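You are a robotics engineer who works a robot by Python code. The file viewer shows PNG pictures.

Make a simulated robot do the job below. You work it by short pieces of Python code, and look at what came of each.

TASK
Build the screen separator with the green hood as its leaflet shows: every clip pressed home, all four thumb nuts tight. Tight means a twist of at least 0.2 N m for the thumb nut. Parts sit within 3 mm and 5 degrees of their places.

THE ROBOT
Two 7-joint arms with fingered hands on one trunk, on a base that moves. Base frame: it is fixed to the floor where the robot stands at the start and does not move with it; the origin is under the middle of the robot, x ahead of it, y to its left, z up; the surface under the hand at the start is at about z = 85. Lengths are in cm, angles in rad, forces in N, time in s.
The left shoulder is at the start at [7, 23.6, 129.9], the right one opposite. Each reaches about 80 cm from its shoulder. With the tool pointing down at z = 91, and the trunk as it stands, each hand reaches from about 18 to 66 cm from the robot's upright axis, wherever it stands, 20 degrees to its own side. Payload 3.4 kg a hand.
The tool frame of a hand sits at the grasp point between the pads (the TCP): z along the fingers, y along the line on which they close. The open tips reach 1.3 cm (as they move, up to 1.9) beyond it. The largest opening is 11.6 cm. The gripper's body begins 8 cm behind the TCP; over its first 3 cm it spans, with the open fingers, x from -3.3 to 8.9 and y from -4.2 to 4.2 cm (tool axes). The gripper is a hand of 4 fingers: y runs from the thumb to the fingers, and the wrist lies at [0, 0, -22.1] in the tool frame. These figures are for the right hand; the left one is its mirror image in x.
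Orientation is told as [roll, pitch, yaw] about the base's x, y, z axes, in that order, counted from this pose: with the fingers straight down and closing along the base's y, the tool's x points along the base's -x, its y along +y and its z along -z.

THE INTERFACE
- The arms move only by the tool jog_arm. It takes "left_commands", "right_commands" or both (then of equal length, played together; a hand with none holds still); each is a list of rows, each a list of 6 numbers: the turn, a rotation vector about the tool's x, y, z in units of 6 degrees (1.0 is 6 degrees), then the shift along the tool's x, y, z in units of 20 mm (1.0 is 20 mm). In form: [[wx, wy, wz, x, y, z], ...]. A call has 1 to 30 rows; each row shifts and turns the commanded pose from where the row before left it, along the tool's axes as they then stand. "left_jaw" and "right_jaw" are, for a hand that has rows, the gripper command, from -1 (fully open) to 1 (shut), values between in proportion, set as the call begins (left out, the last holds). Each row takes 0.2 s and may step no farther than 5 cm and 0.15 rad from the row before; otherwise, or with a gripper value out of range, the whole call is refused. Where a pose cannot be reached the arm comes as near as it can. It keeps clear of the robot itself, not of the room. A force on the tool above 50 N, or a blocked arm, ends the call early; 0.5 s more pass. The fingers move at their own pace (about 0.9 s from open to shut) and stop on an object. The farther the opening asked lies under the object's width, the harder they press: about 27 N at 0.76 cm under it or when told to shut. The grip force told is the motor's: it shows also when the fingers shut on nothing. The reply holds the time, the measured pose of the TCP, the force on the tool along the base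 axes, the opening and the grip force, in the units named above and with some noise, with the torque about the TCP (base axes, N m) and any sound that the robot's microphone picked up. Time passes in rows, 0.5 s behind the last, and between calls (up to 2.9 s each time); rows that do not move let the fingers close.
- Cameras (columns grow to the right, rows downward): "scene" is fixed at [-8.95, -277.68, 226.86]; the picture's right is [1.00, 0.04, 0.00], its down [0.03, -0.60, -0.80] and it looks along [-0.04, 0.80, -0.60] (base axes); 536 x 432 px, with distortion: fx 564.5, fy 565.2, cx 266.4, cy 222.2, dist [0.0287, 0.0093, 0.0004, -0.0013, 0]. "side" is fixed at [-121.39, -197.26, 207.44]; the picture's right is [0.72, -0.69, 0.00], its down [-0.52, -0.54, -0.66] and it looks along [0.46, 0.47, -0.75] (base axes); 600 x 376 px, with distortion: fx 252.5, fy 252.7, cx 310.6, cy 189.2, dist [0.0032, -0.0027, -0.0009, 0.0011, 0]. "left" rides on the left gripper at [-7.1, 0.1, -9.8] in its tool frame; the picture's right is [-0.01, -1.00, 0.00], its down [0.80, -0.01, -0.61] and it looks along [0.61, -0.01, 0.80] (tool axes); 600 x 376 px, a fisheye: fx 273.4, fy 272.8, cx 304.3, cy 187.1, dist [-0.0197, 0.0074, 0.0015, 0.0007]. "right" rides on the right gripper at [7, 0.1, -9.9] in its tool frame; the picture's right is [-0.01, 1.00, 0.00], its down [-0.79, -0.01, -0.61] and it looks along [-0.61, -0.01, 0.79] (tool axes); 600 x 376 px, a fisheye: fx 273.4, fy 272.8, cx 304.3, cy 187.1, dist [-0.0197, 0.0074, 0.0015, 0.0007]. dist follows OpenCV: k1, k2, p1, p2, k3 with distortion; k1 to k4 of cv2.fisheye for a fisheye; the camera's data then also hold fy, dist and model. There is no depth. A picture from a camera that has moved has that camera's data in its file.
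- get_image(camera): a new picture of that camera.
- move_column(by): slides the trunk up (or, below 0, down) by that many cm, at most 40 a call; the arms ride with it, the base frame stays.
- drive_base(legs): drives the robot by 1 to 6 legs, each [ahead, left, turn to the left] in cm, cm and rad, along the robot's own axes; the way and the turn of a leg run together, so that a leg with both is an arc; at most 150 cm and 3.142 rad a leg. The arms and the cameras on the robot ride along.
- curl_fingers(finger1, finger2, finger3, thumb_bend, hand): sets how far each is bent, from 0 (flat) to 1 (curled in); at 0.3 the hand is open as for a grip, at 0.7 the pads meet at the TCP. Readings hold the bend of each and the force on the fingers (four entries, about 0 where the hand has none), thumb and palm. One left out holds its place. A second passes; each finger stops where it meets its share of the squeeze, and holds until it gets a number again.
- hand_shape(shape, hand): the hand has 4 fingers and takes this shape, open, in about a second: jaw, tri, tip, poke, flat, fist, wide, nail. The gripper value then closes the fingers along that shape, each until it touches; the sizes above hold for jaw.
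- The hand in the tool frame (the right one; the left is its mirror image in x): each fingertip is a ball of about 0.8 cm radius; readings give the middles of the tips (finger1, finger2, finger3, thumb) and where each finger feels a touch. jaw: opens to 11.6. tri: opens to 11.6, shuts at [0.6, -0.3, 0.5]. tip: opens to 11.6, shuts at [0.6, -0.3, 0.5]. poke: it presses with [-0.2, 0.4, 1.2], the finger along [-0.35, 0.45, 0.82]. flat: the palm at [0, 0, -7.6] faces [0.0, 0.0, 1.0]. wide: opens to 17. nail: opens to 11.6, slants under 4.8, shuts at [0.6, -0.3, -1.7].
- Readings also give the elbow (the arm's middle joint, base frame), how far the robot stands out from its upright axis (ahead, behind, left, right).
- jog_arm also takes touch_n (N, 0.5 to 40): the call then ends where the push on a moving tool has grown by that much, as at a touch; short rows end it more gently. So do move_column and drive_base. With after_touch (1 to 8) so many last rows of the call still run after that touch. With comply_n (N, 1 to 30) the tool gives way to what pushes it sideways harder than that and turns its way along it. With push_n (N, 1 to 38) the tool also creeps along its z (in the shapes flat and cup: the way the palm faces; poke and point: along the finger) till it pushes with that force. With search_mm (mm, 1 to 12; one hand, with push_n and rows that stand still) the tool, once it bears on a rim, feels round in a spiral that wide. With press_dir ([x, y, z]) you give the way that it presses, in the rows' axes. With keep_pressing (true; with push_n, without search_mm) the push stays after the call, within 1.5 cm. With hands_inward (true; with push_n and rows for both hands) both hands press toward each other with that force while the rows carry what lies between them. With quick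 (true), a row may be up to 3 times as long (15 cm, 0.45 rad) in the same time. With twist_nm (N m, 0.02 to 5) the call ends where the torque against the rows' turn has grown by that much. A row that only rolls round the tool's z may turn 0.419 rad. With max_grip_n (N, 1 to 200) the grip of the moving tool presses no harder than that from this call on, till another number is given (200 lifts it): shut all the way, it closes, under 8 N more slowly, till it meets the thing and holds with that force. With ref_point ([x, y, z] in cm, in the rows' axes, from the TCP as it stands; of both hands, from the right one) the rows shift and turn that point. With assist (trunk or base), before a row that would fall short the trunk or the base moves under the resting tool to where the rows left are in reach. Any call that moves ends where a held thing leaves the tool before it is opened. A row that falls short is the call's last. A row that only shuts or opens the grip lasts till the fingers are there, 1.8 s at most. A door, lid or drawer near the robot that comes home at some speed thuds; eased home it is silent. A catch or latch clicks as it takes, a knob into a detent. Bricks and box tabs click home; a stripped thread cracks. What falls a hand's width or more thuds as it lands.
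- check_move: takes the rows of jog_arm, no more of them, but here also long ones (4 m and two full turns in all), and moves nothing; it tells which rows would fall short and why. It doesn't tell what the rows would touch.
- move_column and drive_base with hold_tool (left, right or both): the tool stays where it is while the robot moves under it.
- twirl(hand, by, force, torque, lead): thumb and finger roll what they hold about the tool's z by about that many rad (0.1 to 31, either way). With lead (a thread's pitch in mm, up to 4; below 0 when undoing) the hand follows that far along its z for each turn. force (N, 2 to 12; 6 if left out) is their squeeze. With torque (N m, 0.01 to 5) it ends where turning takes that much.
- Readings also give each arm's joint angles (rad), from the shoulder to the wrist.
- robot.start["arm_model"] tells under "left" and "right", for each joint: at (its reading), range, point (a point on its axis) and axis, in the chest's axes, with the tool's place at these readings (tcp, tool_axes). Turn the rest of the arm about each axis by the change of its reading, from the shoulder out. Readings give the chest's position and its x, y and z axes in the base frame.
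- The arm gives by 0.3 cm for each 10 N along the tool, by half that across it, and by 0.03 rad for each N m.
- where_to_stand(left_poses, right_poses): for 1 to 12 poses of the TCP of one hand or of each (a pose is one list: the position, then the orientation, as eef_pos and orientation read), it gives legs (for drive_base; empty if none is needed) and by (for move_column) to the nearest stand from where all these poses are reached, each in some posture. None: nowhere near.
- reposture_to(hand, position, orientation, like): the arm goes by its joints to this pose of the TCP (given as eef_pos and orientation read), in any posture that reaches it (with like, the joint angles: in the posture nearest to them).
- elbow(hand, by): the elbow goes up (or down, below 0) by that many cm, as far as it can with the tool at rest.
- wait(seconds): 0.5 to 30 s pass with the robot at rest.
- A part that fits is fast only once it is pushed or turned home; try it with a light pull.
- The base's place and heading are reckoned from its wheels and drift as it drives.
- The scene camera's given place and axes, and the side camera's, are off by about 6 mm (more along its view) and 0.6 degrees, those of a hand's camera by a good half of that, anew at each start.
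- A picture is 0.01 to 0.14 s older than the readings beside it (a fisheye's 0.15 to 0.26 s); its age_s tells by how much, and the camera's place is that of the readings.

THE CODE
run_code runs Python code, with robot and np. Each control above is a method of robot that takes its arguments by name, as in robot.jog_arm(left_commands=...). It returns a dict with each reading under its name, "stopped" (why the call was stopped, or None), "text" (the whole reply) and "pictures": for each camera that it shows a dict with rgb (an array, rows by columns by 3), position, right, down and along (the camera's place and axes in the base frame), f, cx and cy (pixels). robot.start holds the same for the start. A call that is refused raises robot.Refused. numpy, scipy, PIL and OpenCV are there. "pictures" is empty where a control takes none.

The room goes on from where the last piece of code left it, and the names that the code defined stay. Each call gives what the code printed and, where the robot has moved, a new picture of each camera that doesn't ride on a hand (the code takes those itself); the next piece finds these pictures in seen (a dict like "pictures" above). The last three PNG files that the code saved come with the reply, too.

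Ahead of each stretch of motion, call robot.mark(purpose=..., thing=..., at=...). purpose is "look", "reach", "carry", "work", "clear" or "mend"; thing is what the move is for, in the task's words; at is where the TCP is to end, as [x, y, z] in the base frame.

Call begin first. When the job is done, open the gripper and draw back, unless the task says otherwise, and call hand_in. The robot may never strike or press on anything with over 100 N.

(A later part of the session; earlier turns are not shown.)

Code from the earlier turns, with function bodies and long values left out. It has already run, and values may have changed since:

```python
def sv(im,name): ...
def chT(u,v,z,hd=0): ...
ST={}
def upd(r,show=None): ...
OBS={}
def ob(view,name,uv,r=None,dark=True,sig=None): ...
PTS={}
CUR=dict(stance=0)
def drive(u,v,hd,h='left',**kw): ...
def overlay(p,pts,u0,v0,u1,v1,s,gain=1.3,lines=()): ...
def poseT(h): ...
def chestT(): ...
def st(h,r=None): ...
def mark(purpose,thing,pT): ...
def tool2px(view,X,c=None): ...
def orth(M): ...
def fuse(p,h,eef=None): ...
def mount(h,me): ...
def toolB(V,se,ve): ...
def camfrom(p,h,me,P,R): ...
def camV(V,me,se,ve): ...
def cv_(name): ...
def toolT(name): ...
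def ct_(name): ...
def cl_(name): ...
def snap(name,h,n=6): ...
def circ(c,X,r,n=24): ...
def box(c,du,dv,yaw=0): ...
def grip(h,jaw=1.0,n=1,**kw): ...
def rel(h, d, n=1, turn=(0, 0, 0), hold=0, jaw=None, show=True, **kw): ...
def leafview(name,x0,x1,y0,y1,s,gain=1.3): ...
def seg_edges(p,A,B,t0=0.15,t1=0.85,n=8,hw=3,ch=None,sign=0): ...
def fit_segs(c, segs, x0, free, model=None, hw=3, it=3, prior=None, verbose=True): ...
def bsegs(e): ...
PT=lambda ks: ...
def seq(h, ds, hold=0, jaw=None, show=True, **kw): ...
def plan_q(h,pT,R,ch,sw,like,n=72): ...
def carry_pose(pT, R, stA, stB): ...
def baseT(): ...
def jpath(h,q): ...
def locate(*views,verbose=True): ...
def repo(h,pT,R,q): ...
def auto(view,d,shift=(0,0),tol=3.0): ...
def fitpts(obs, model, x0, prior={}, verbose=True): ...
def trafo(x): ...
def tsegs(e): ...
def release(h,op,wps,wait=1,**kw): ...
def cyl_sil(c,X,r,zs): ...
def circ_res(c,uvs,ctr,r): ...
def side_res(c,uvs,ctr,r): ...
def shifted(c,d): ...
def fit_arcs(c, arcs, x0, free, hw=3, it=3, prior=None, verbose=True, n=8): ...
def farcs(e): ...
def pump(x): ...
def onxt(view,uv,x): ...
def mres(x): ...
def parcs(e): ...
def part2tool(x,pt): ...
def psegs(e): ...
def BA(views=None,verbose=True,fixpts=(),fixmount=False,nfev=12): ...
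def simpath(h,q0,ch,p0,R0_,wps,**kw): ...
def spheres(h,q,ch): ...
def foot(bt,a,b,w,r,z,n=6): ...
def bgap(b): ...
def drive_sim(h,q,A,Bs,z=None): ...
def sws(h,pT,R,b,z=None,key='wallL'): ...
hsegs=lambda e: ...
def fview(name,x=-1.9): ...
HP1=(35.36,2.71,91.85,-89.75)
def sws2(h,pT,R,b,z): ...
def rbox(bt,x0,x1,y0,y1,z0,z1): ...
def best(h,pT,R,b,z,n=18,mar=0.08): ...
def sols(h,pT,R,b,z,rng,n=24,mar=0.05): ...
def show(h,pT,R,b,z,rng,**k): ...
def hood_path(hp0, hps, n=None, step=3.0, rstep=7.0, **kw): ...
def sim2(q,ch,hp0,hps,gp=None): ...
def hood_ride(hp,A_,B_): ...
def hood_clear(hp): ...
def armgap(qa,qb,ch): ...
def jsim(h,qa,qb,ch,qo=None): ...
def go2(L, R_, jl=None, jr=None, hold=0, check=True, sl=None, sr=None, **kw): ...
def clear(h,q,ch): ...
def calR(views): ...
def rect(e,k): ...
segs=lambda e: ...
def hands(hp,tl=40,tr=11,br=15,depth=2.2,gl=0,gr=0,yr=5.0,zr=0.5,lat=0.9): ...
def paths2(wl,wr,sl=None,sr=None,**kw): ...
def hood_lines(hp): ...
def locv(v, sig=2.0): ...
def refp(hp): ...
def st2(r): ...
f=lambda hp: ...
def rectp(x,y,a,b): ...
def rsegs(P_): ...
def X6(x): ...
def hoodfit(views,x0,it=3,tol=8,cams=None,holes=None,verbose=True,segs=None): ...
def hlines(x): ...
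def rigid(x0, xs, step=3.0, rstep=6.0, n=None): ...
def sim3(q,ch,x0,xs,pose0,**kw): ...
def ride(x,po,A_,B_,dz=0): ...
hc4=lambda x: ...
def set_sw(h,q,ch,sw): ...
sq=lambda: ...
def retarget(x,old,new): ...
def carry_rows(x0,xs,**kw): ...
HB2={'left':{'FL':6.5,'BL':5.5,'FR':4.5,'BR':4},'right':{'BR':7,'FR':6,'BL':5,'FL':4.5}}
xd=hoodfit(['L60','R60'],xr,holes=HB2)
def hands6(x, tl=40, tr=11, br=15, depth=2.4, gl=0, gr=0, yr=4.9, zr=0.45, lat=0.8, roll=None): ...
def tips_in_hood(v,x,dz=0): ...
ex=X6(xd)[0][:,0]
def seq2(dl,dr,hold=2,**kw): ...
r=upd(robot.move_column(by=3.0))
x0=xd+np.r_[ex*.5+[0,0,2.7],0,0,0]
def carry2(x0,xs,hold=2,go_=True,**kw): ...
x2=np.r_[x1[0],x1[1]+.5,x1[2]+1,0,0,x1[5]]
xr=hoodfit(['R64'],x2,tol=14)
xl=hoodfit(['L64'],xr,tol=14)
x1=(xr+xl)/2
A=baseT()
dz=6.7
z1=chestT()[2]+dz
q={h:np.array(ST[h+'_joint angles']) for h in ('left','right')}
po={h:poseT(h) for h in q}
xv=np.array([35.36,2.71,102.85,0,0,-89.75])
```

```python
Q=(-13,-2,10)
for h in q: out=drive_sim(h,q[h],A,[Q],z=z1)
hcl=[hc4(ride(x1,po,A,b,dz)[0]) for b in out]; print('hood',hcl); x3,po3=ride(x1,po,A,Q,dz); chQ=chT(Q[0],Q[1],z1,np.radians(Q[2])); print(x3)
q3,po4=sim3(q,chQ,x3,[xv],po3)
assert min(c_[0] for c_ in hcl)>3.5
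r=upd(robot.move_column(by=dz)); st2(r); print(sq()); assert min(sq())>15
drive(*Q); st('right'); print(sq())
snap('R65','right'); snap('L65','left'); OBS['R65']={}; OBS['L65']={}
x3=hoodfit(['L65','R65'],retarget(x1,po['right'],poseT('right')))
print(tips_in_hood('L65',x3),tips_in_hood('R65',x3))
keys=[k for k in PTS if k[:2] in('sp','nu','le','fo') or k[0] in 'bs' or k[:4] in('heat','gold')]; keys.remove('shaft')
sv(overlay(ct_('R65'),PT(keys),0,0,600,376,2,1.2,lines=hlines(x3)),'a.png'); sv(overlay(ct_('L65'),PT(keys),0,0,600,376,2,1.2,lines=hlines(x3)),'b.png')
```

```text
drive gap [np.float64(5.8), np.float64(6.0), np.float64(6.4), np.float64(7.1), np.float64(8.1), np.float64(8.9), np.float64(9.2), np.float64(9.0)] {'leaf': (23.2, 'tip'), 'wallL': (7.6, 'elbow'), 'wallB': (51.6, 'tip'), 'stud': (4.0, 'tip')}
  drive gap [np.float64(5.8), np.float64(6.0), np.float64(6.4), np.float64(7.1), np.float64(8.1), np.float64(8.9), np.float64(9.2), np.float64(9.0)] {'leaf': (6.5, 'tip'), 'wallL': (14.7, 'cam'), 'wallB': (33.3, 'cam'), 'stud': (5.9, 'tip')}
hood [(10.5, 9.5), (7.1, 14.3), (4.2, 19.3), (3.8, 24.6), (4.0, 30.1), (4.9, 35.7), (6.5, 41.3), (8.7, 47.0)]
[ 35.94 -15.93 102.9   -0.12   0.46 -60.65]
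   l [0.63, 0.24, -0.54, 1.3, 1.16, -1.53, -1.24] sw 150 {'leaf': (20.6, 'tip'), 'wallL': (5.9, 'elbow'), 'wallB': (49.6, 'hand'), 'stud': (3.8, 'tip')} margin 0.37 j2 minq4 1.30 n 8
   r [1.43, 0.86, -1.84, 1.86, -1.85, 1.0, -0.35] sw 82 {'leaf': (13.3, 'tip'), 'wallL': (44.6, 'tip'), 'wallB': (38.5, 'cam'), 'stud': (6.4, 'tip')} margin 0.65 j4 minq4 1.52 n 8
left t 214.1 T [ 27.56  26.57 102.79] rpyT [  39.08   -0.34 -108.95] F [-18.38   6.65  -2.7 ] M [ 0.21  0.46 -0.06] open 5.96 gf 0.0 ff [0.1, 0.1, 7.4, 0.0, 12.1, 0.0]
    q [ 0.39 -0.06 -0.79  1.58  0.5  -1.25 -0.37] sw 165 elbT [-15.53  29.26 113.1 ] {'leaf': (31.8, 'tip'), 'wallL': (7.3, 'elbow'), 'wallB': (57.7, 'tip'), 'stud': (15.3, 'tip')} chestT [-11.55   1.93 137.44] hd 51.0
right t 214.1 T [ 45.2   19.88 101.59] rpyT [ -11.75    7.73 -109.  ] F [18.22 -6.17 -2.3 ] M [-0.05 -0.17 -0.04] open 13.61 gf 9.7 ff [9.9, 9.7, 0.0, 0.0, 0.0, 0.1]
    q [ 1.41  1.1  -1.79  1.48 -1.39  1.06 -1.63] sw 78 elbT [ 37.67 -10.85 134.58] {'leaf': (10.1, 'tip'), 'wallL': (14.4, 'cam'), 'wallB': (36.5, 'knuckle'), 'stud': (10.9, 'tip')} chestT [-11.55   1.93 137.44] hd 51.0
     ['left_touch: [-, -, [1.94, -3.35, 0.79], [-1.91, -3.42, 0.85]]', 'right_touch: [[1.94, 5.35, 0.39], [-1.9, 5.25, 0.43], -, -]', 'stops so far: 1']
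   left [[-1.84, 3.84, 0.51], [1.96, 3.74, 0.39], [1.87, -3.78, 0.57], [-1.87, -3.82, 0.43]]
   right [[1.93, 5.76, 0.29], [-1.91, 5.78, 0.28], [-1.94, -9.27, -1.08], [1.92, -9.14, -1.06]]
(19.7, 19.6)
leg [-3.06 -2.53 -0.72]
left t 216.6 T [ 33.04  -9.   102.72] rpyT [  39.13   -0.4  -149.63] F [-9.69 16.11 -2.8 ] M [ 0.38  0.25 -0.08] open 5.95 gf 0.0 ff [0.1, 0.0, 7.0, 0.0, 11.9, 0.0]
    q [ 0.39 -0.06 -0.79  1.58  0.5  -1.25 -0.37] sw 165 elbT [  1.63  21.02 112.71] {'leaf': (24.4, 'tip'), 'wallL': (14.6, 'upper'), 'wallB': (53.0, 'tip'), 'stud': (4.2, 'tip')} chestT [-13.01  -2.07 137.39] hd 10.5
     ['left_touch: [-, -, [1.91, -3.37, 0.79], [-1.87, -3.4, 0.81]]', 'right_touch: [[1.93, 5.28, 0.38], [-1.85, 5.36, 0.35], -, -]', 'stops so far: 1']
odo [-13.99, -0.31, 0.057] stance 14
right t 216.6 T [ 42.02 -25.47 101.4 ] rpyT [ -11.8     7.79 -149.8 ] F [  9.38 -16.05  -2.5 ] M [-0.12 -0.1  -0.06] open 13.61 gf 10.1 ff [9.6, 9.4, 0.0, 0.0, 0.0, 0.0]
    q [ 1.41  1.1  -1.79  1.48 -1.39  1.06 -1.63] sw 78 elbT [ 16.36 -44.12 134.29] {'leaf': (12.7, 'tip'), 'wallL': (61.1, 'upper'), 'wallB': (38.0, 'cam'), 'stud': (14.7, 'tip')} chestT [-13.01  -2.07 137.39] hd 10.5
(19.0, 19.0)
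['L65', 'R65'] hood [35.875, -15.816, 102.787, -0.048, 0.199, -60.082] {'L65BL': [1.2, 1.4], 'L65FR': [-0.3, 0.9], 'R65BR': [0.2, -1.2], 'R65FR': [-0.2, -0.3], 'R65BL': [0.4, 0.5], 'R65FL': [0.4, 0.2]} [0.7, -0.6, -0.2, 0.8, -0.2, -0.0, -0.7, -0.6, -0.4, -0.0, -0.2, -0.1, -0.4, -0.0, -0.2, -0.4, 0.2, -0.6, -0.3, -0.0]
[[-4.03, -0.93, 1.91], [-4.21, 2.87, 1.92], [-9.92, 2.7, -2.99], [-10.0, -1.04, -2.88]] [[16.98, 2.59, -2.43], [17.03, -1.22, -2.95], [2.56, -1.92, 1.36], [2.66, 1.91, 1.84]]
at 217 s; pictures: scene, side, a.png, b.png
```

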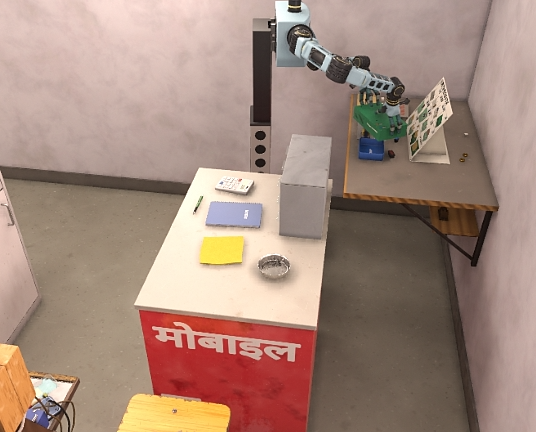

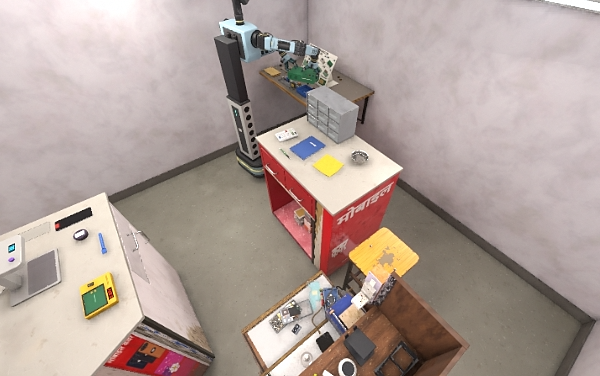

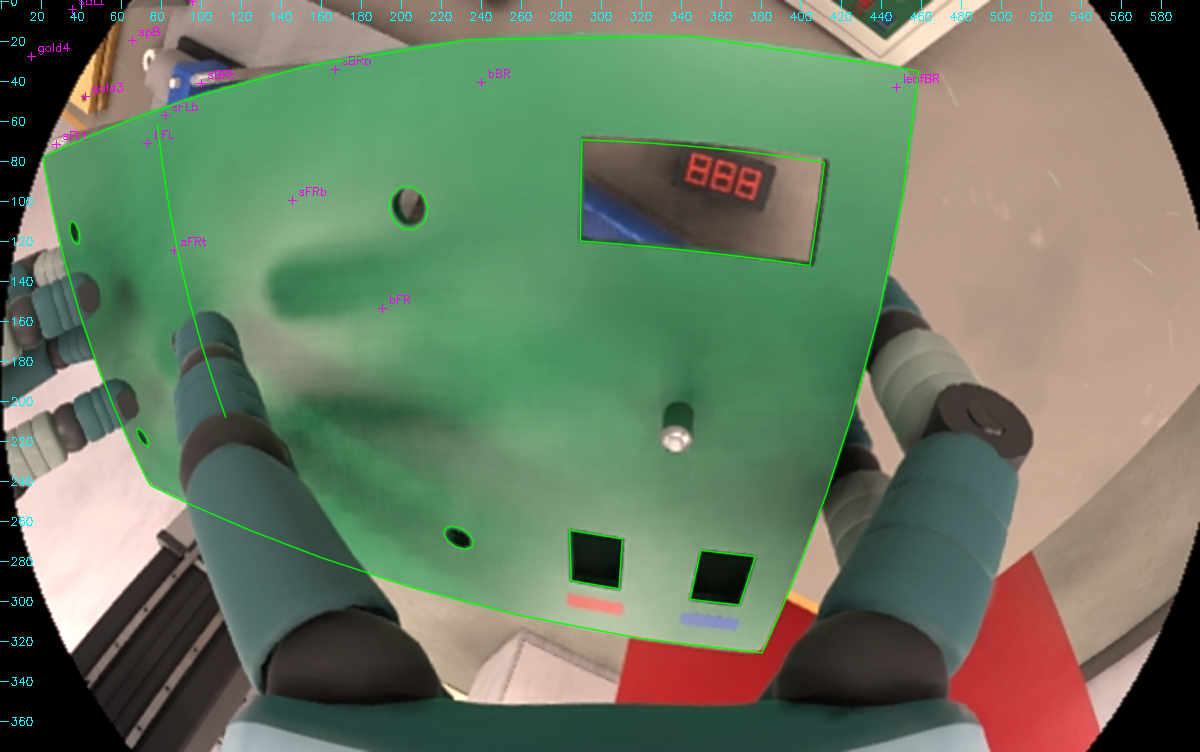

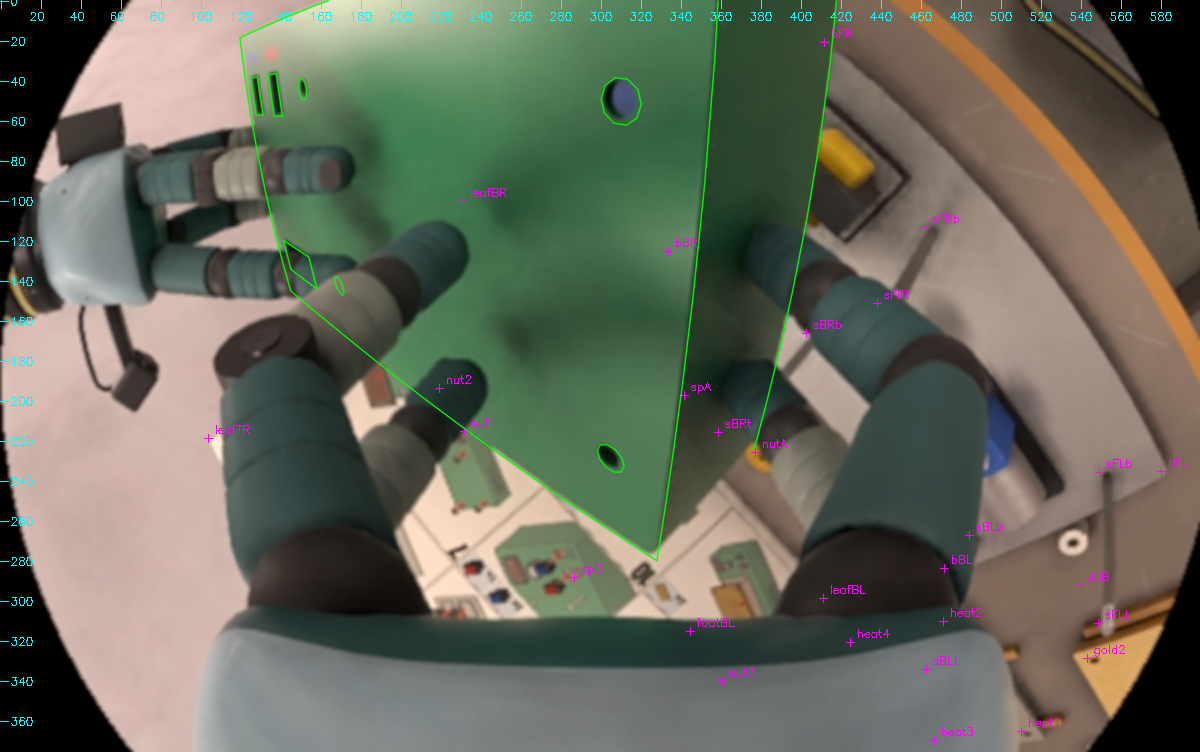

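```python
import inspect
from PIL import Image
print(CUR)
snap('L66','left'); snap('R66','right')
ks=['sFRb','sFRt','sFLb','sFLt','sBLb','sBLt','sBRb','sBRt','bFL','bFR','bBL','bBR','nutA','spA','leafBR','leafBL','spC']
imL=overlay(cv_('L66'),{k:PTS[k] for k in ks},0,0,600,376,2)
imR=overlay(cv_('R66'),{k:PTS[k] for k in ks},0,0,600,376,2)
Image.fromarray(imL).save('/tmp/a.png'); Image.fromarray(imR).save('/tmp/b.png')
```

```text
{'stance': 14}
at 217 s; pictures: a.png, b.png
```

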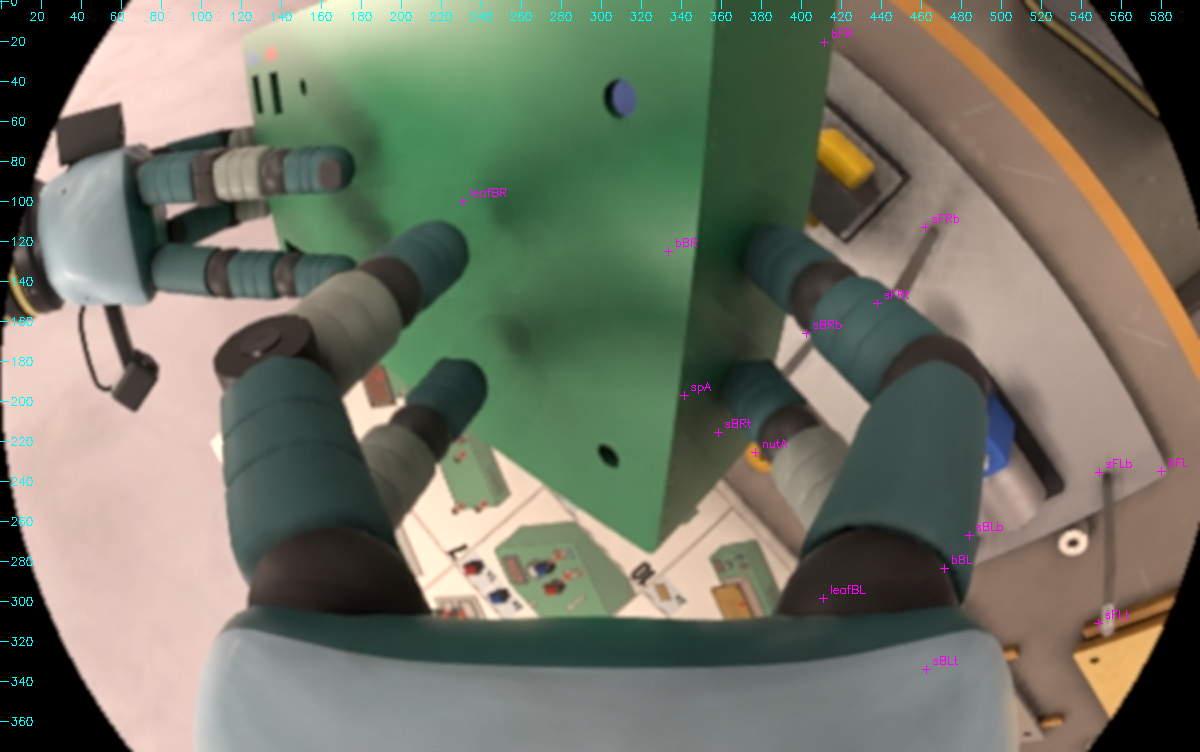

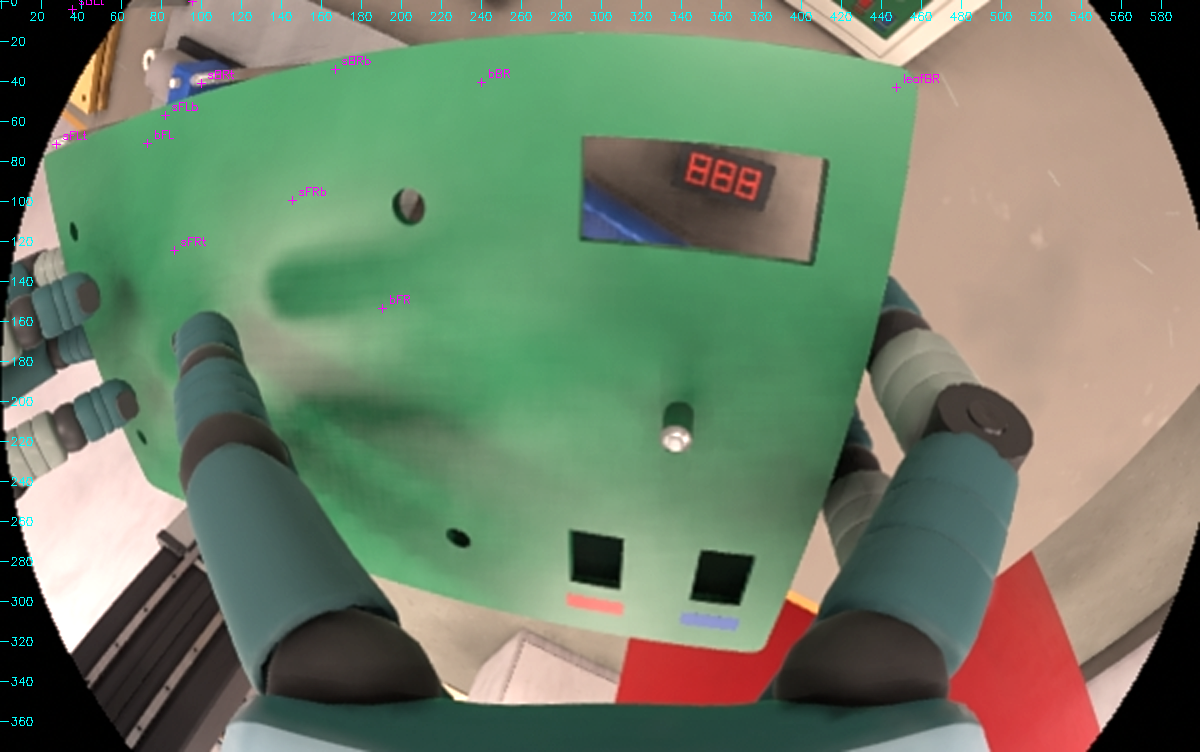

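```python
a=overlay(cv_('L66'),{k:PTS[k] for k in ks},510,210,600,340,6,gain=1.5)
b=overlay(cv_('L66'),{k:PTS[k] for k in ks},400,10,490,140,6,gain=1.5)
sv(np.hstack([a,b]),'/tmp/a.png')
c=overlay(cv_('R66'),{k:PTS[k] for k in ks},20,0,200,90,6,gain=1.3)
d=overlay(cv_('R66'),{k:PTS[k] for k in ks},340,0,520,60,6,gain=1.1)
sv(np.vstack([c,d]),'/tmp/b.png')
print(PT(ks))
for v in OBS:
    for k in OBS[v]:
        if k in('leafBR','bFR','bFL','sFLt','sBRt') : print(v,k,np.round(OBS[v][k][0],1),end='; ')
```

```text
{'sFRb': array([30.98, -5.02, 85.94]), 'sFRt': array([30.95, -4.98, 95.59]), 'sFLb': array([30.92, 10.4 , 85.95]), 'sFLt': array([30.92, 10.34, 95.58]), 'sBLb': array([39.74, 10.44, 85.95]), 'sBLt': array([39.64, 10.36, 95.59]), 'sBRb': array([39.8 , -4.97, 85.95]), 'sBRt': array([39.77, -4.94, 95.62]), 'bFL': array([27.85, 12.12, 86.02]), 'bFR': array([ 27.9 , -13.79,  85.83]), 'bBL': array([42.77, 12.22, 85.84]), 'bBR': array([ 42.89, -13.72,  85.88]), 'nutA': array([48.66, -1.22, 85.87]), 'spA': array([49.65, -7.04, 86.28]), 'leafBR': array([ 53.85, -30.27,  85.62]), 'leafBL': array([53.6 , 11.58, 85.64]), 'spC': array([41.22, 37.67, 86.27])}
L0 bFL [366.  228.5]; L0 sFLt [395.6 263.8]; R0 bFL [472.5  28. ]; R0 sFLt [493.8  54.3]; R0 sBRt [376.2  92.6]; R0 leafBR [200. 141.]; L1 bFL [375.3 154.5]; L1 bFR [478.6  62.7]; L1 sFLt [385.2 168.8]; L1 sBRt [430.   53.6]; L2 leafBR [354.5  69. ]; R2 leafBR [410.5  94. ]; L3 bFR [564.5  53. ]; L3 bFL [529.3 162. ]; L8 bFR [431.5  84.5]; L14 bFR [429.6  80. ]; L19 bFR [358.   50.2]; L20 bFR [379.3  67. ]; L27 bFR [367.3  39.5]; L37 sFLt [381.3 198.3]; L41 sBRt [250.7   3.8]; L41 sFLt [352.5 207. ];
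at 217 s; pictures: a.png, b.png
```

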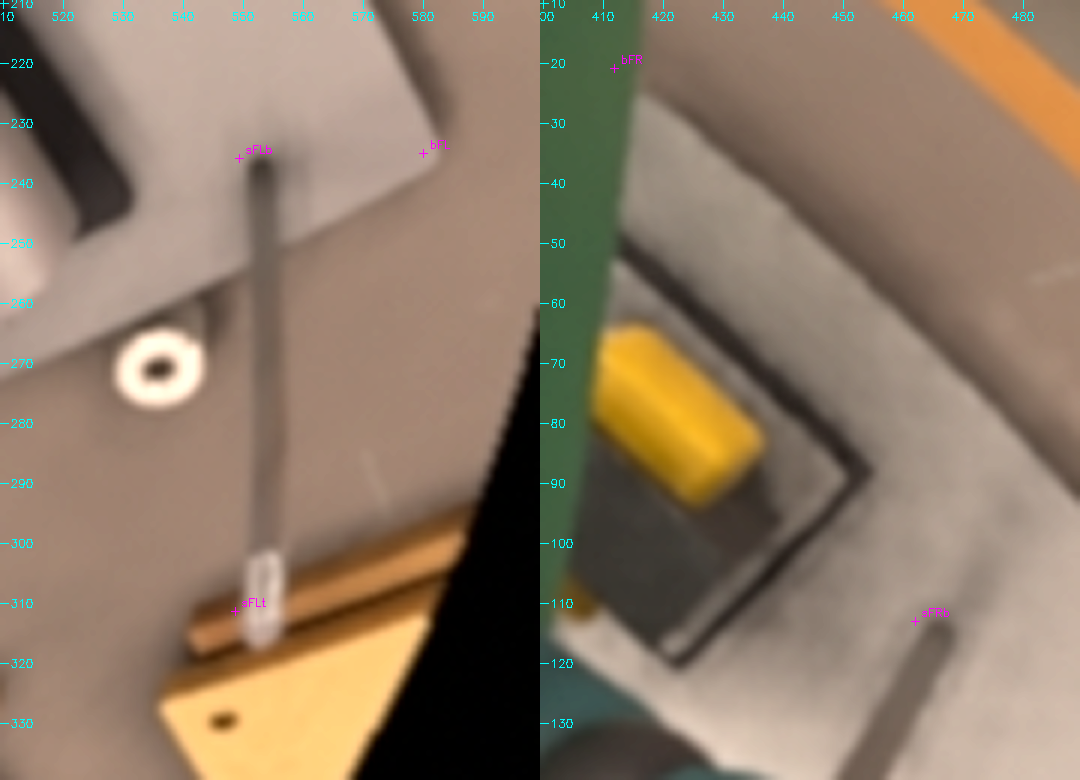

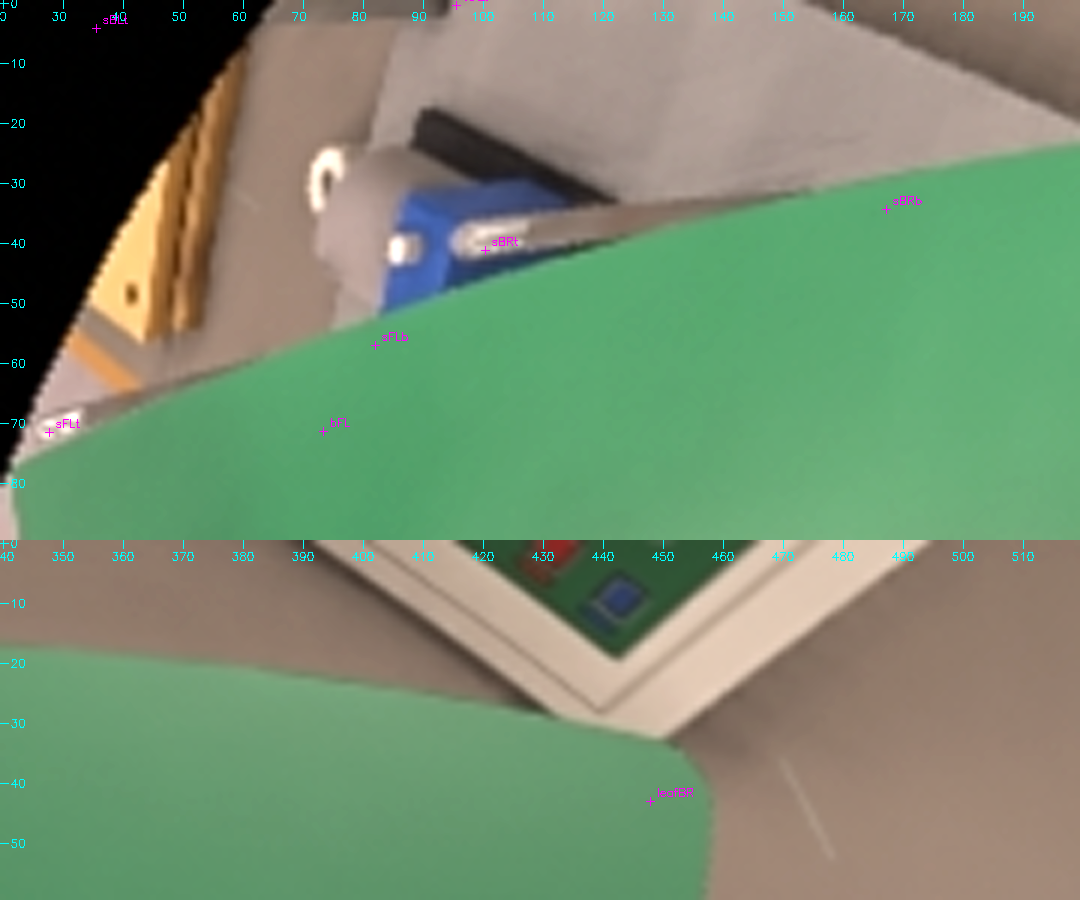

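```python
ob('L66','sFLb',(553,237.3),sig=.7); ob('L66','sFLt',(553.3,315.3),sig=.7); ob('L66','bFL',(583,236),sig=.8); ob('L66','sFRb',(466,115),sig=.8)
ob('R66','sBRt',(97.3,39.7),sig=.7); ob('R66','sFLt',(27.5,70.7),sig=.8); ob('R66','leafBR',(444.7,37.3),sig=1.0)
locate('L66','R66')
print(baseT())
x4=hoodfit(['L66','R66'],x3,holes=HB2)
print(hoodfit(['L66'],x4,holes=HB2)); print(hoodfit(['R66'],x4,holes=HB2))
for h,v in (('left','L66'),('right','R66')):
    print(h,poseT(h)[0],toolT(v)[0]); print(tips_in_hood(v,x4))
print(HB2, sq())
```

```text
{14: [0.3564, -0.364, 0.0071]}
L66 rms 0.67 [0.044, 0.002, -0.037, -0.0, -0.001, -0.0] [('sFLt', [-0.3, -1.5])]
R66 rms 0.46 [-0.043, -0.004, 0.0, 0.001, 0.001, 0.001] []
tool [ 41.8  -25.99 101.48] [ -11.82    7.73 -150.23]
(np.float64(-13.431994108618252), np.float64(-2.5440953204399532), np.float64(9.969955418078703))
['L66', 'R66'] hood [35.819, -16.271, 102.798, -0.227, 0.281, -60.548] {'L66BL': [1.1, 1.2], 'L66FR': [-0.9, 0.3], 'R66FR': [-0.4, -0.4], 'R66BL': [0.5, 0.3], 'R66FL': [0.2, 0.1]} [0.5, -0.8, 0.1, 0.8, -0.7, -0.2, -1.2, -0.6, -0.4, -0.1, -0.0, 0.0, -0.4, -0.1, -0.1, -0.5, 0.3, -0.5, -0.1, -0.1]
['L66'] hood [35.836, -16.333, 102.762, -1.211, 1.321, -60.448] {'L66FL': [0.1, -0.1], 'L66BL': [-0.1, 0.6], 'L66FR': [-0.1, -0.0]} [-0.4, 0.2, -0.3]
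[ 35.84 -16.33 102.76  -1.21   1.32 -60.45]
['R66'] hood [35.826, -16.257, 102.825, -0.094, 0.257, -60.539] {'R66FR': [-0.7, -0.4], 'R66BL': [0.1, 0.3], 'R66FL': [0.0, 0.0]} [0.9, -0.8, -0.1, -1.0, -0.7, -0.3, 0.1, -0.1, -0.0, -0.3, -0.0, -0.2, -0.3, 0.3, -0.3, 0.3, -0.2]
[ 35.83 -16.26 102.82  -0.09   0.26 -60.54]
left [ 33.07  -9.42 102.72] [ 33.05  -9.43 102.64]
[[-4.01, -0.86, 1.86], [-4.19, 2.94, 1.87], [-9.89, 2.79, -3.04], [-9.98, -0.95, -2.94]]
right [ 41.91 -25.96 101.4 ] [ 41.8  -25.99 101.48]
[[16.98, 2.58, -2.42], [17.02, -1.22, -2.94], [2.55, -1.94, 1.35], [2.65, 1.89, 1.84]]
{'left': {'FL': 6.5, 'BL': 5.5, 'FR': 4.5, 'BR': 4}, 'right': {'BR': 7, 'FR': 6, 'BL': 5, 'FL': 4.5}} (19.0, 19.0)
at 217 s; pictures: none, as the robot has not moved
```

```python
xv=[35.36,2.71,102.85,0,0,-89.75]
q={h:np.array(ST[h+'_joint angles']) for h in ('left','right')}
pose0={h:poseT(h) for h in ('left','right')}
o,po=sim3(q,chestT(),x4,[xv],pose0,step=0.7,rstep=1.2)
print({h:po[h][0] for h in po})
m0,tr_=rigid(x4,[xv],step=0.7,rstep=1.2); print(len(tr_), np.linalg.norm(tr_[-1][0]-m0))
for h in po: print(h,np.linalg.norm(po[h][0]-pose0[h][0]))
```

```text
l [0.63, 0.25, -0.54, 1.3, 1.16, -1.54, -1.25] sw 150 {'leaf': (20.4, 'tip'), 'wallL': (5.9, 'elbow'), 'wallB': (49.4, 'hand'), 'stud': (3.7, 'tip')} margin 0.35 j2 minq4 1.30 n 29
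   r [1.43, 0.84, -1.85, 1.85, -1.85, 1.0, -0.34] sw 82 {'leaf': (12.9, 'tip'), 'wallL': (44.3, 'tip'), 'wallB': (38.2, 'cam'), 'stud': (6.5, 'tip')} margin 0.66 j4 minq4 1.49 n 29
{'left': array([ 36.3 ,  10.03, 102.74]), 'right': array([ 35.95,  -8.73, 101.51])}
29 18.273286791107047
left 19.717990083163745
right 18.23433486675743
at 217 s; pictures: none, as the robot has not moved
```

```python
mark('carry','green hood',[36.3,10.0,91.8])
Rm0,t0=X6(x4); Rm1,t1=X6(xv)
xm=list((np.array(x4)+np.array(xv))/2); xm[2]=102.85
r=carry2(x4,[xm],step=0.55,rstep=1.0,hold=2)
snap('L67','left'); snap('R67','right')
x5=hoodfit(['L67','R67'],xm,holes=HB2)
for h,v in (('left','L67'),('right','R67')): print(tips_in_hood(v,x5))
sv(overlay(cv_('L67'),{k:PTS[k] for k in ks},0,0,600,376,2),'/tmp/a.png'); sv(overlay(cv_('R67'),{k:PTS[k] for k in ks},0,0,600,376,2),'/tmp/b.png')
```

```text
rows 19
left t 220.8 T [ 34.83   0.52 102.7 ] rpyT [  39.42    0.   -164.72] F [-6.47 19.07 -2.9 ] M [ 0.49  0.14 -0.12] open 5.95 gf 0.0 ff [0.0, 0.1, 6.5, 0.1, 12.9, 0.0]
    q [ 0.49  0.14 -0.64  1.54  0.9  -1.36 -0.8 ] sw 156 elbT [  3.47  27.29 114.29] {'leaf': (22.3, 'tip'), 'wallL': (9.4, 'elbow'), 'wallB': (51.7, 'knuckle'), 'stud': (6.2, 'knuckle')} chestT [-12.98  -2.06 137.4 ] hd 10.0
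right t 220.8 T [ 38.71 -17.82 101.57] rpyT [ -11.12    7.73 -164.78] F [  5.07 -19.14  -1.7 ] M [-0.14 -0.07 -0.04] open 13.66 gf 9.8 ff [10.4, 9.0, 0.0, 0.1, 0.1, 0.0]
    q [ 1.42  1.04 -1.82  1.74 -1.63  0.99 -0.98] sw 80 elbT [ 16.96 -43.41 134.31] {'leaf': (16.8, 'tip'), 'wallL': (53.1, 'tip'), 'wallB': (41.2, 'cam'), 'stud': (8.5, 'tip')} chestT [-12.98  -2.06 137.4 ] hd 10.0
     ['left_mean force: [-2.65, 19.07, -2.16]', 'left_touch: [-, -, [1.81, -3.28, 0.82], [-1.83, -3.44, 0.84]]', 'right_mean force: [3.73, -19.16, -1.91]', 'right_touch: [[1.93, 5.43, 0.38], [-1.8, 5.3, 0.4], -, -]', "left joints allow a turn about the tool's z of: [2.269, -1.745]", "right joints allow a turn about the tool's z of: [4.014, -1.92]", 'stops so far: 1']
   left [[-1.84, 3.84, 0.51], [1.96, 3.74, 0.39], [1.87, -3.78, 0.57], [-1.81, -3.8, 0.48]] exp [ 34.65   0.54 102.76]
   right [[1.91, 5.94, 0.34], [-1.91, 5.78, 0.28], [-1.94, -9.27, -1.08], [1.92, -9.14, -1.06]] exp [ 39.04 -17.7  101.48]
(19.6, 19.6)
['L67', 'R67'] hood [35.673, -6.913, 102.789, 0.204, -0.269, -76.216] {'L67BL': [-0.2, -0.7], 'L67FR': [-0.4, -0.4], 'R67FR': [-0.5, -0.4], 'R67BL': [-0.0, 0.0], 'R67FL': [-0.3, -0.1]} [-0.2, -0.2, -0.9, -1.2, 0.0, -0.3, -1.1, -0.2, -0.4, 0.6, 0.1, 0.1, -0.5, -0.4, -0.0, 0.4, 0.2, 0.5, 0.6, -0.0]
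[[-4.09, -0.82, 1.92], [-4.34, 2.98, 1.94], [-10.06, 2.71, -2.94], [-10.04, -0.97, -2.87]]
[[17.08, 2.56, -2.52], [17.02, -1.24, -2.93], [2.56, -2.18, 1.35], [2.59, 1.65, 1.81]]
at 221 s; pictures: scene, side, a.png, b.png
```

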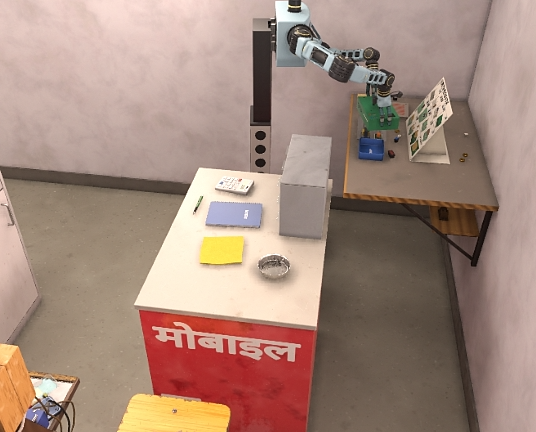

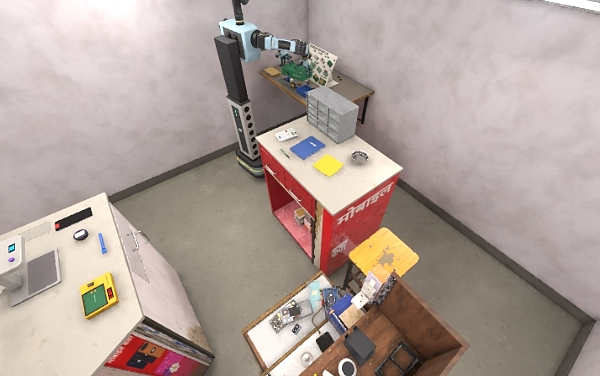

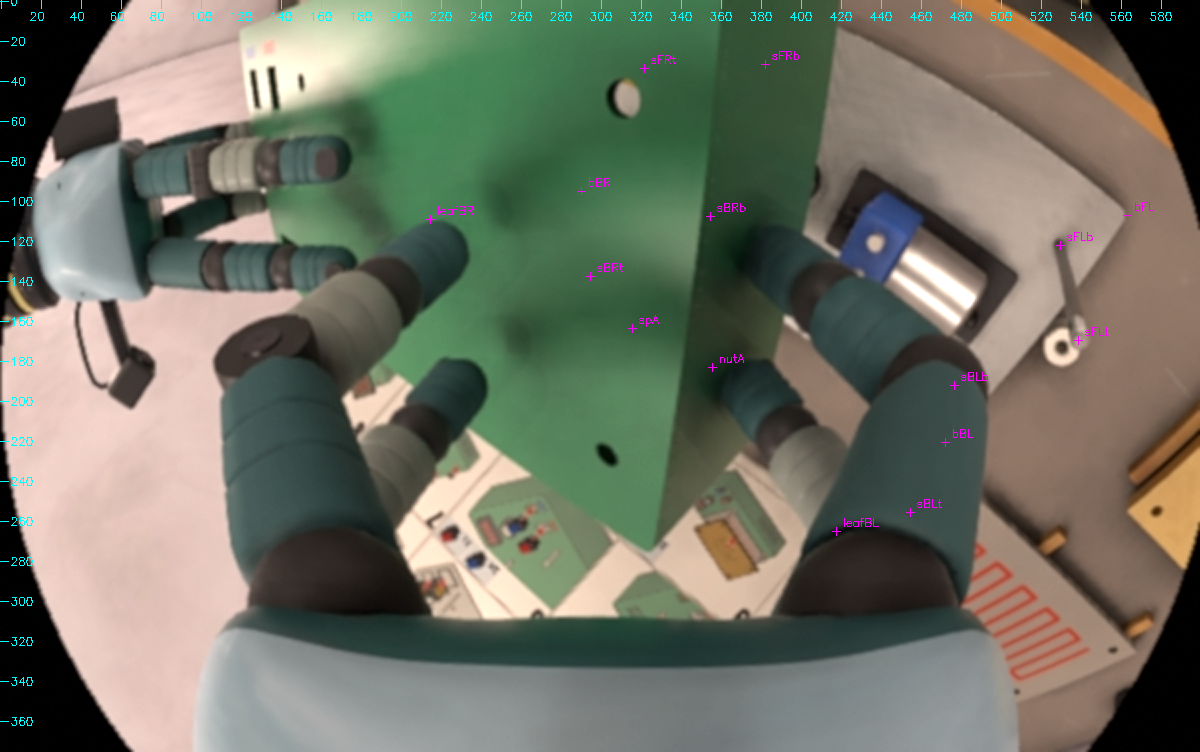

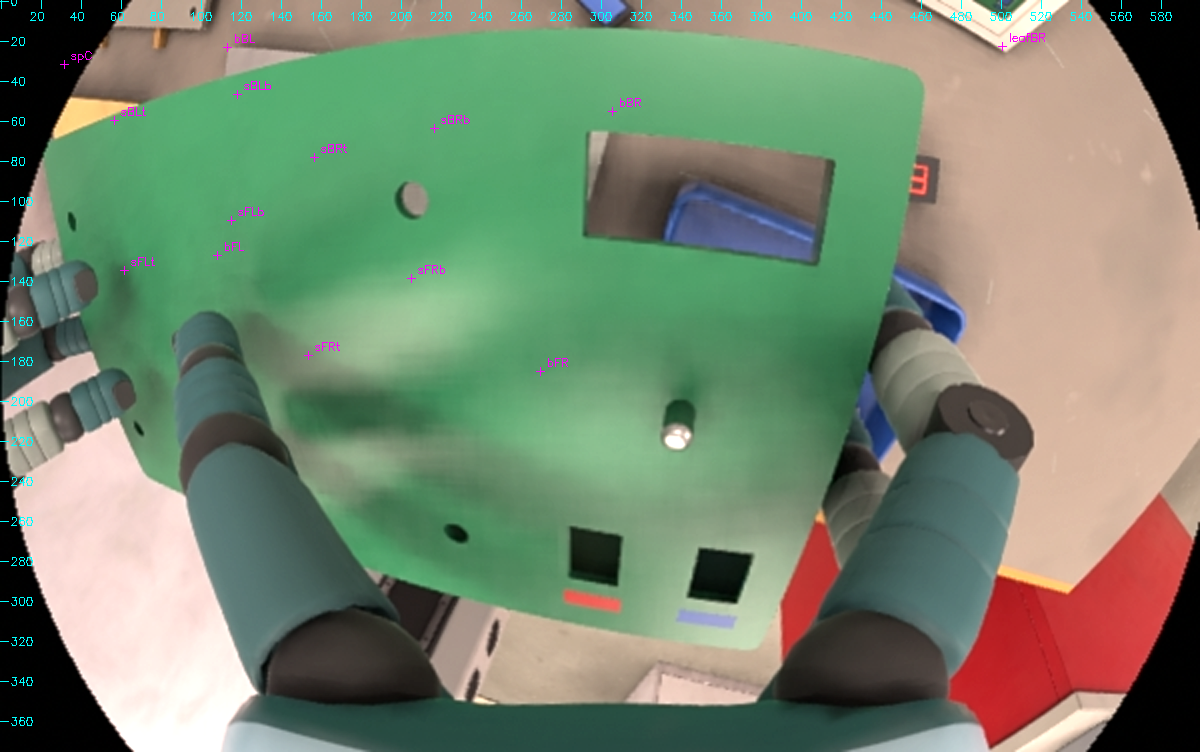

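```python
r=carry2(x5,[xv],step=0.55,rstep=1.0,hold=2)
snap('L68','left'); snap('R68','right')
x6=hoodfit(['L68','R68'],xv,holes=HB2)
for h,v in (('left','L68'),('right','R68')): print(tips_in_hood(v,x6))
sv(overlay(cv_('L68'),{k:PTS[k] for k in ks},0,0,600,376,2),'/tmp/a.png'); sv(overlay(cv_('R68'),{k:PTS[k] for k in ks},0,0,600,376,2),'/tmp/b.png')
```

```text
rows 20
left t 225.4 T [ 36.22  10.15 102.62] rpyT [  38.96   -0.06 -178.03] F [ 0.25 17.55 -2.2 ] M [ 0.43  0.06 -0.18] open 5.98 gf 0.1 ff [0.0, 0.0, 4.2, 0.1, 14.1, 0.1]
    q [ 0.62  0.26 -0.55  1.32  1.16 -1.52 -1.22] sw 149 elbT [  5.88  30.77 117.  ] {'leaf': (20.5, 'tip'), 'wallL': (5.5, 'elbow'), 'wallB': (49.7, 'hand'), 'stud': (4.5, 'tip')} chestT [-12.98  -2.01 137.38] hd 10.0
right t 225.4 T [ 35.61  -8.66 101.65] rpyT [ -11.69    7.33 -178.26] F [ -0.43 -18.58  -1.5 ] M [-0.16 -0.06 -0.06] open 13.66 gf 9.2 ff [10.0, 8.3, 0.0, 0.0, 0.0, 0.0]
    q [ 1.42  0.84 -1.83  1.85 -1.83  1.   -0.37] sw 83 elbT [ 20.64 -39.1  133.68] {'leaf': (20.6, 'tip'), 'wallL': (44.0, 'tip'), 'wallB': (44.6, 'cam'), 'stud': (6.7, 'tip')} chestT [-12.98  -2.01 137.38] hd 10.0
     ['left_mean force: [1.67, 18.33, -2.19]', 'left_touch: [-, -, [1.79, -3.31, 0.72], [-1.87, -3.42, 0.81]]', 'right_mean force: [-1.75, -18.15, -1.87]', 'right_touch: [[1.92, 5.35, 0.42], [-1.84, 5.28, 0.36], -, -]', "left joints allow a turn about the tool's z of: [1.745, -4.538]", "right joints allow a turn about the tool's z of: [3.491, -2.618]", 'stops so far: 1']
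   left [[-1.84, 3.84, 0.51], [1.96, 3.74, 0.39], [1.87, -3.78, 0.57], [-1.81, -3.8, 0.48]] exp [ 36.28  10.13 102.79]
   right [[1.91, 5.94, 0.34], [-1.91, 5.78, 0.28], [-1.94, -9.27, -1.08], [1.92, -9.14, -1.06]] exp [ 35.75  -8.6  101.58]
(18.4, 18.3)
['L68', 'R68'] hood [35.324, 2.806, 102.787, 0.391, -0.085, -90.121] {'L68BL': [0.3, 1.2], 'L68FR': [0.4, 1.1], 'R68FR': [0.2, -0.1], 'R68BL': [0.3, -0.1], 'R68FL': [0.1, 0.1]} [0.4, -0.1, -0.5, -1.3, 0.1, -0.2, 0.1, -0.2, -0.3, 0.1, -0.3, 0.2, -0.3, -0.3, -0.3, 0.3, 0.5, -0.1, -0.5, -0.1]
[[-4.01, -0.85, 1.93], [-4.3, 2.94, 1.93], [-10.03, 2.61, -2.93], [-9.97, -1.07, -2.84]]
[[17.07, 2.63, -2.48], [17.05, -1.18, -2.85], [2.62, -2.2, 1.5], [2.62, 1.64, 1.93]]
at 225 s; pictures: scene, side, a.png, b.png
```

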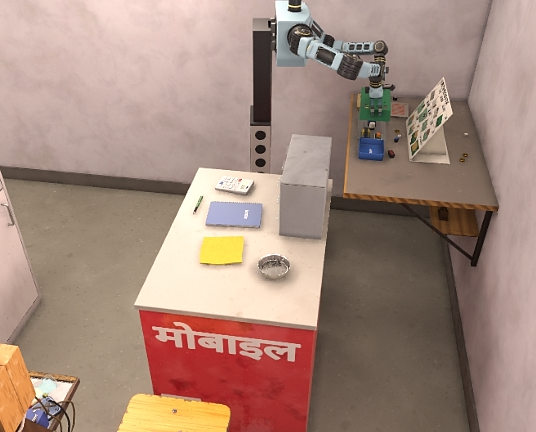

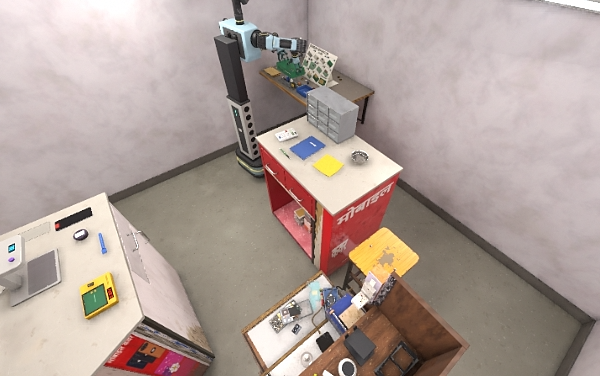

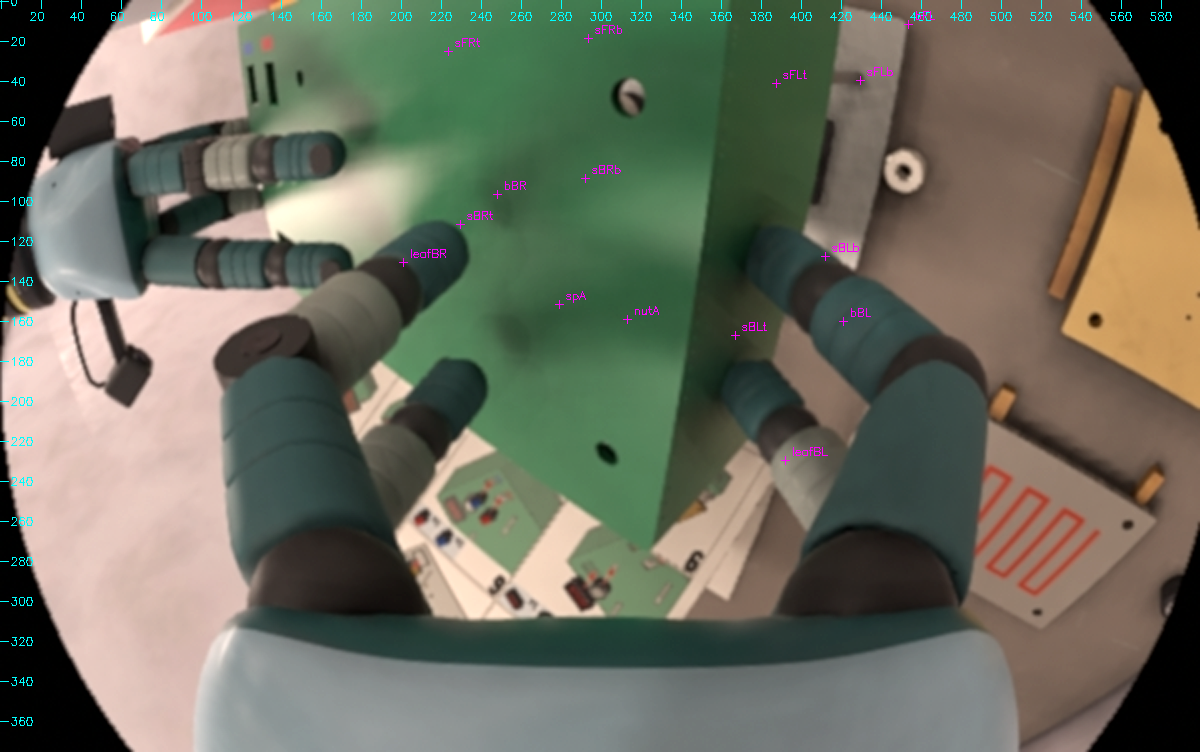

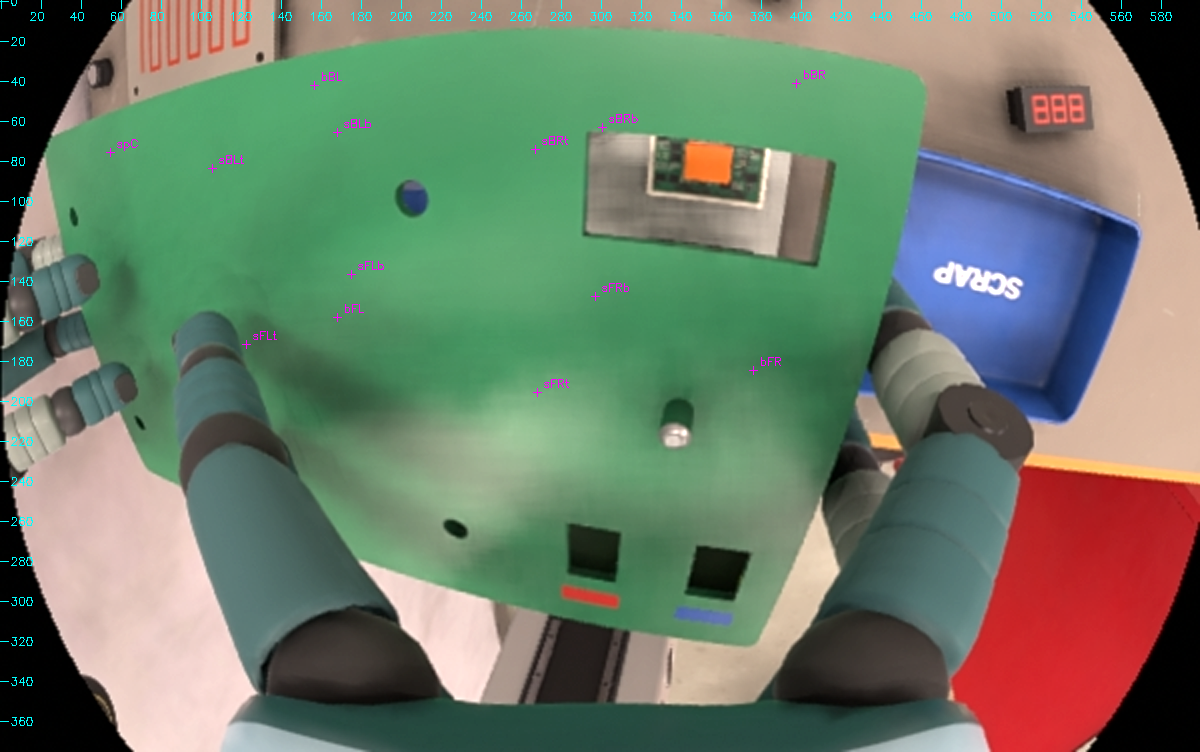

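```python
r=upd(robot.move_column(by=-6.0)); st2(r); print(sq())
snap('L69','left'); snap('R69','right')
xg=x6.copy(); xg[2]-=6
x7=hoodfit(['L69','R69'],xg,holes=HB2)
sv(overlay(cv_('L69'),{k:PTS[k] for k in ks},0,0,600,376,2),'/tmp/a.png'); sv(overlay(cv_('R69'),{k:PTS[k] for k in ks},0,0,600,376,2),'/tmp/b.png')
```

```text
left t 226.8 T [36.37 10.2  96.88] rpyT [  39.02    0.06 -178.14] F [-0.9  17.92 -2.3 ] M [ 0.4   0.01 -0.23] open 5.98 gf 0.1 ff [0.0, 0.1, 3.8, 0.0, 13.8, 0.0]
    q [ 0.62  0.26 -0.54  1.32  1.15 -1.53 -1.22] sw 149 elbT [  6.04  30.95 110.79] {'leaf': (17.5, 'tip'), 'wallL': (5.6, 'elbow'), 'wallB': (49.7, 'hand'), 'stud': (2.1, 'tip')} chestT [-13.    -2.09 131.32] hd 10.0
right t 226.8 T [35.61 -8.53 95.65] rpyT [ -11.69    7.33 -178.26] F [  0.34 -17.48  -2.2 ] M [-0.14 -0.03 -0.02] open 13.65 gf 9.5 ff [9.2, 8.3, 0.1, 0.1, 0.0, 0.0]
    q [ 1.44  0.84 -1.85  1.85 -1.82  1.   -0.37] sw 82 elbT [ 20.36 -38.61 127.58] {'leaf': (17.5, 'tip'), 'wallL': (44.1, 'tip'), 'wallB': (44.4, 'cam'), 'stud': (2.9, 'tip')} chestT [-13.    -2.09 131.32] hd 10.0
     ['left_touch: [-, -, [1.79, -3.33, 0.78], [-1.89, -3.37, 0.78]]', 'right_touch: [[2.01, 5.45, 0.43], [-1.81, 5.27, 0.47], -, -]', 'stops so far: 1']
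   left [[-1.84, 3.84, 0.51], [1.96, 3.74, 0.39], [1.87, -3.78, 0.57], [-1.88, -3.75, 0.45]]
   right [[1.91, 5.94, 0.34], [-1.91, 5.78, 0.28], [-1.94, -9.27, -1.08], [1.92, -9.14, -1.06]]
(17.7, 17.7)
['L69', 'R69'] hood [35.316, 2.86, 96.934, -0.1, 0.511, -90.11] {'L69FL': [3.3, -0.1], 'L69BL': [0.4, 1.5], 'L69FR': [1.2, -0.4], 'R69BR': [-0.0, -2.0], 'R69FR': [-0.0, 0.5], 'R69BL': [-1.7, -0.0], 'R69FL': [-1.9, 1.2]} [-0.2, 0.1, 0.9, -0.4, 0.1, -0.4, 0.4, 0.2, -0.0, 0.1, -0.3, 0.4, -0.5, -0.6, -0.0, 0.7, 0.5, -0.4, -0.3, -0.3]
at 227 s; pictures: scene, side, a.png, b.png
```

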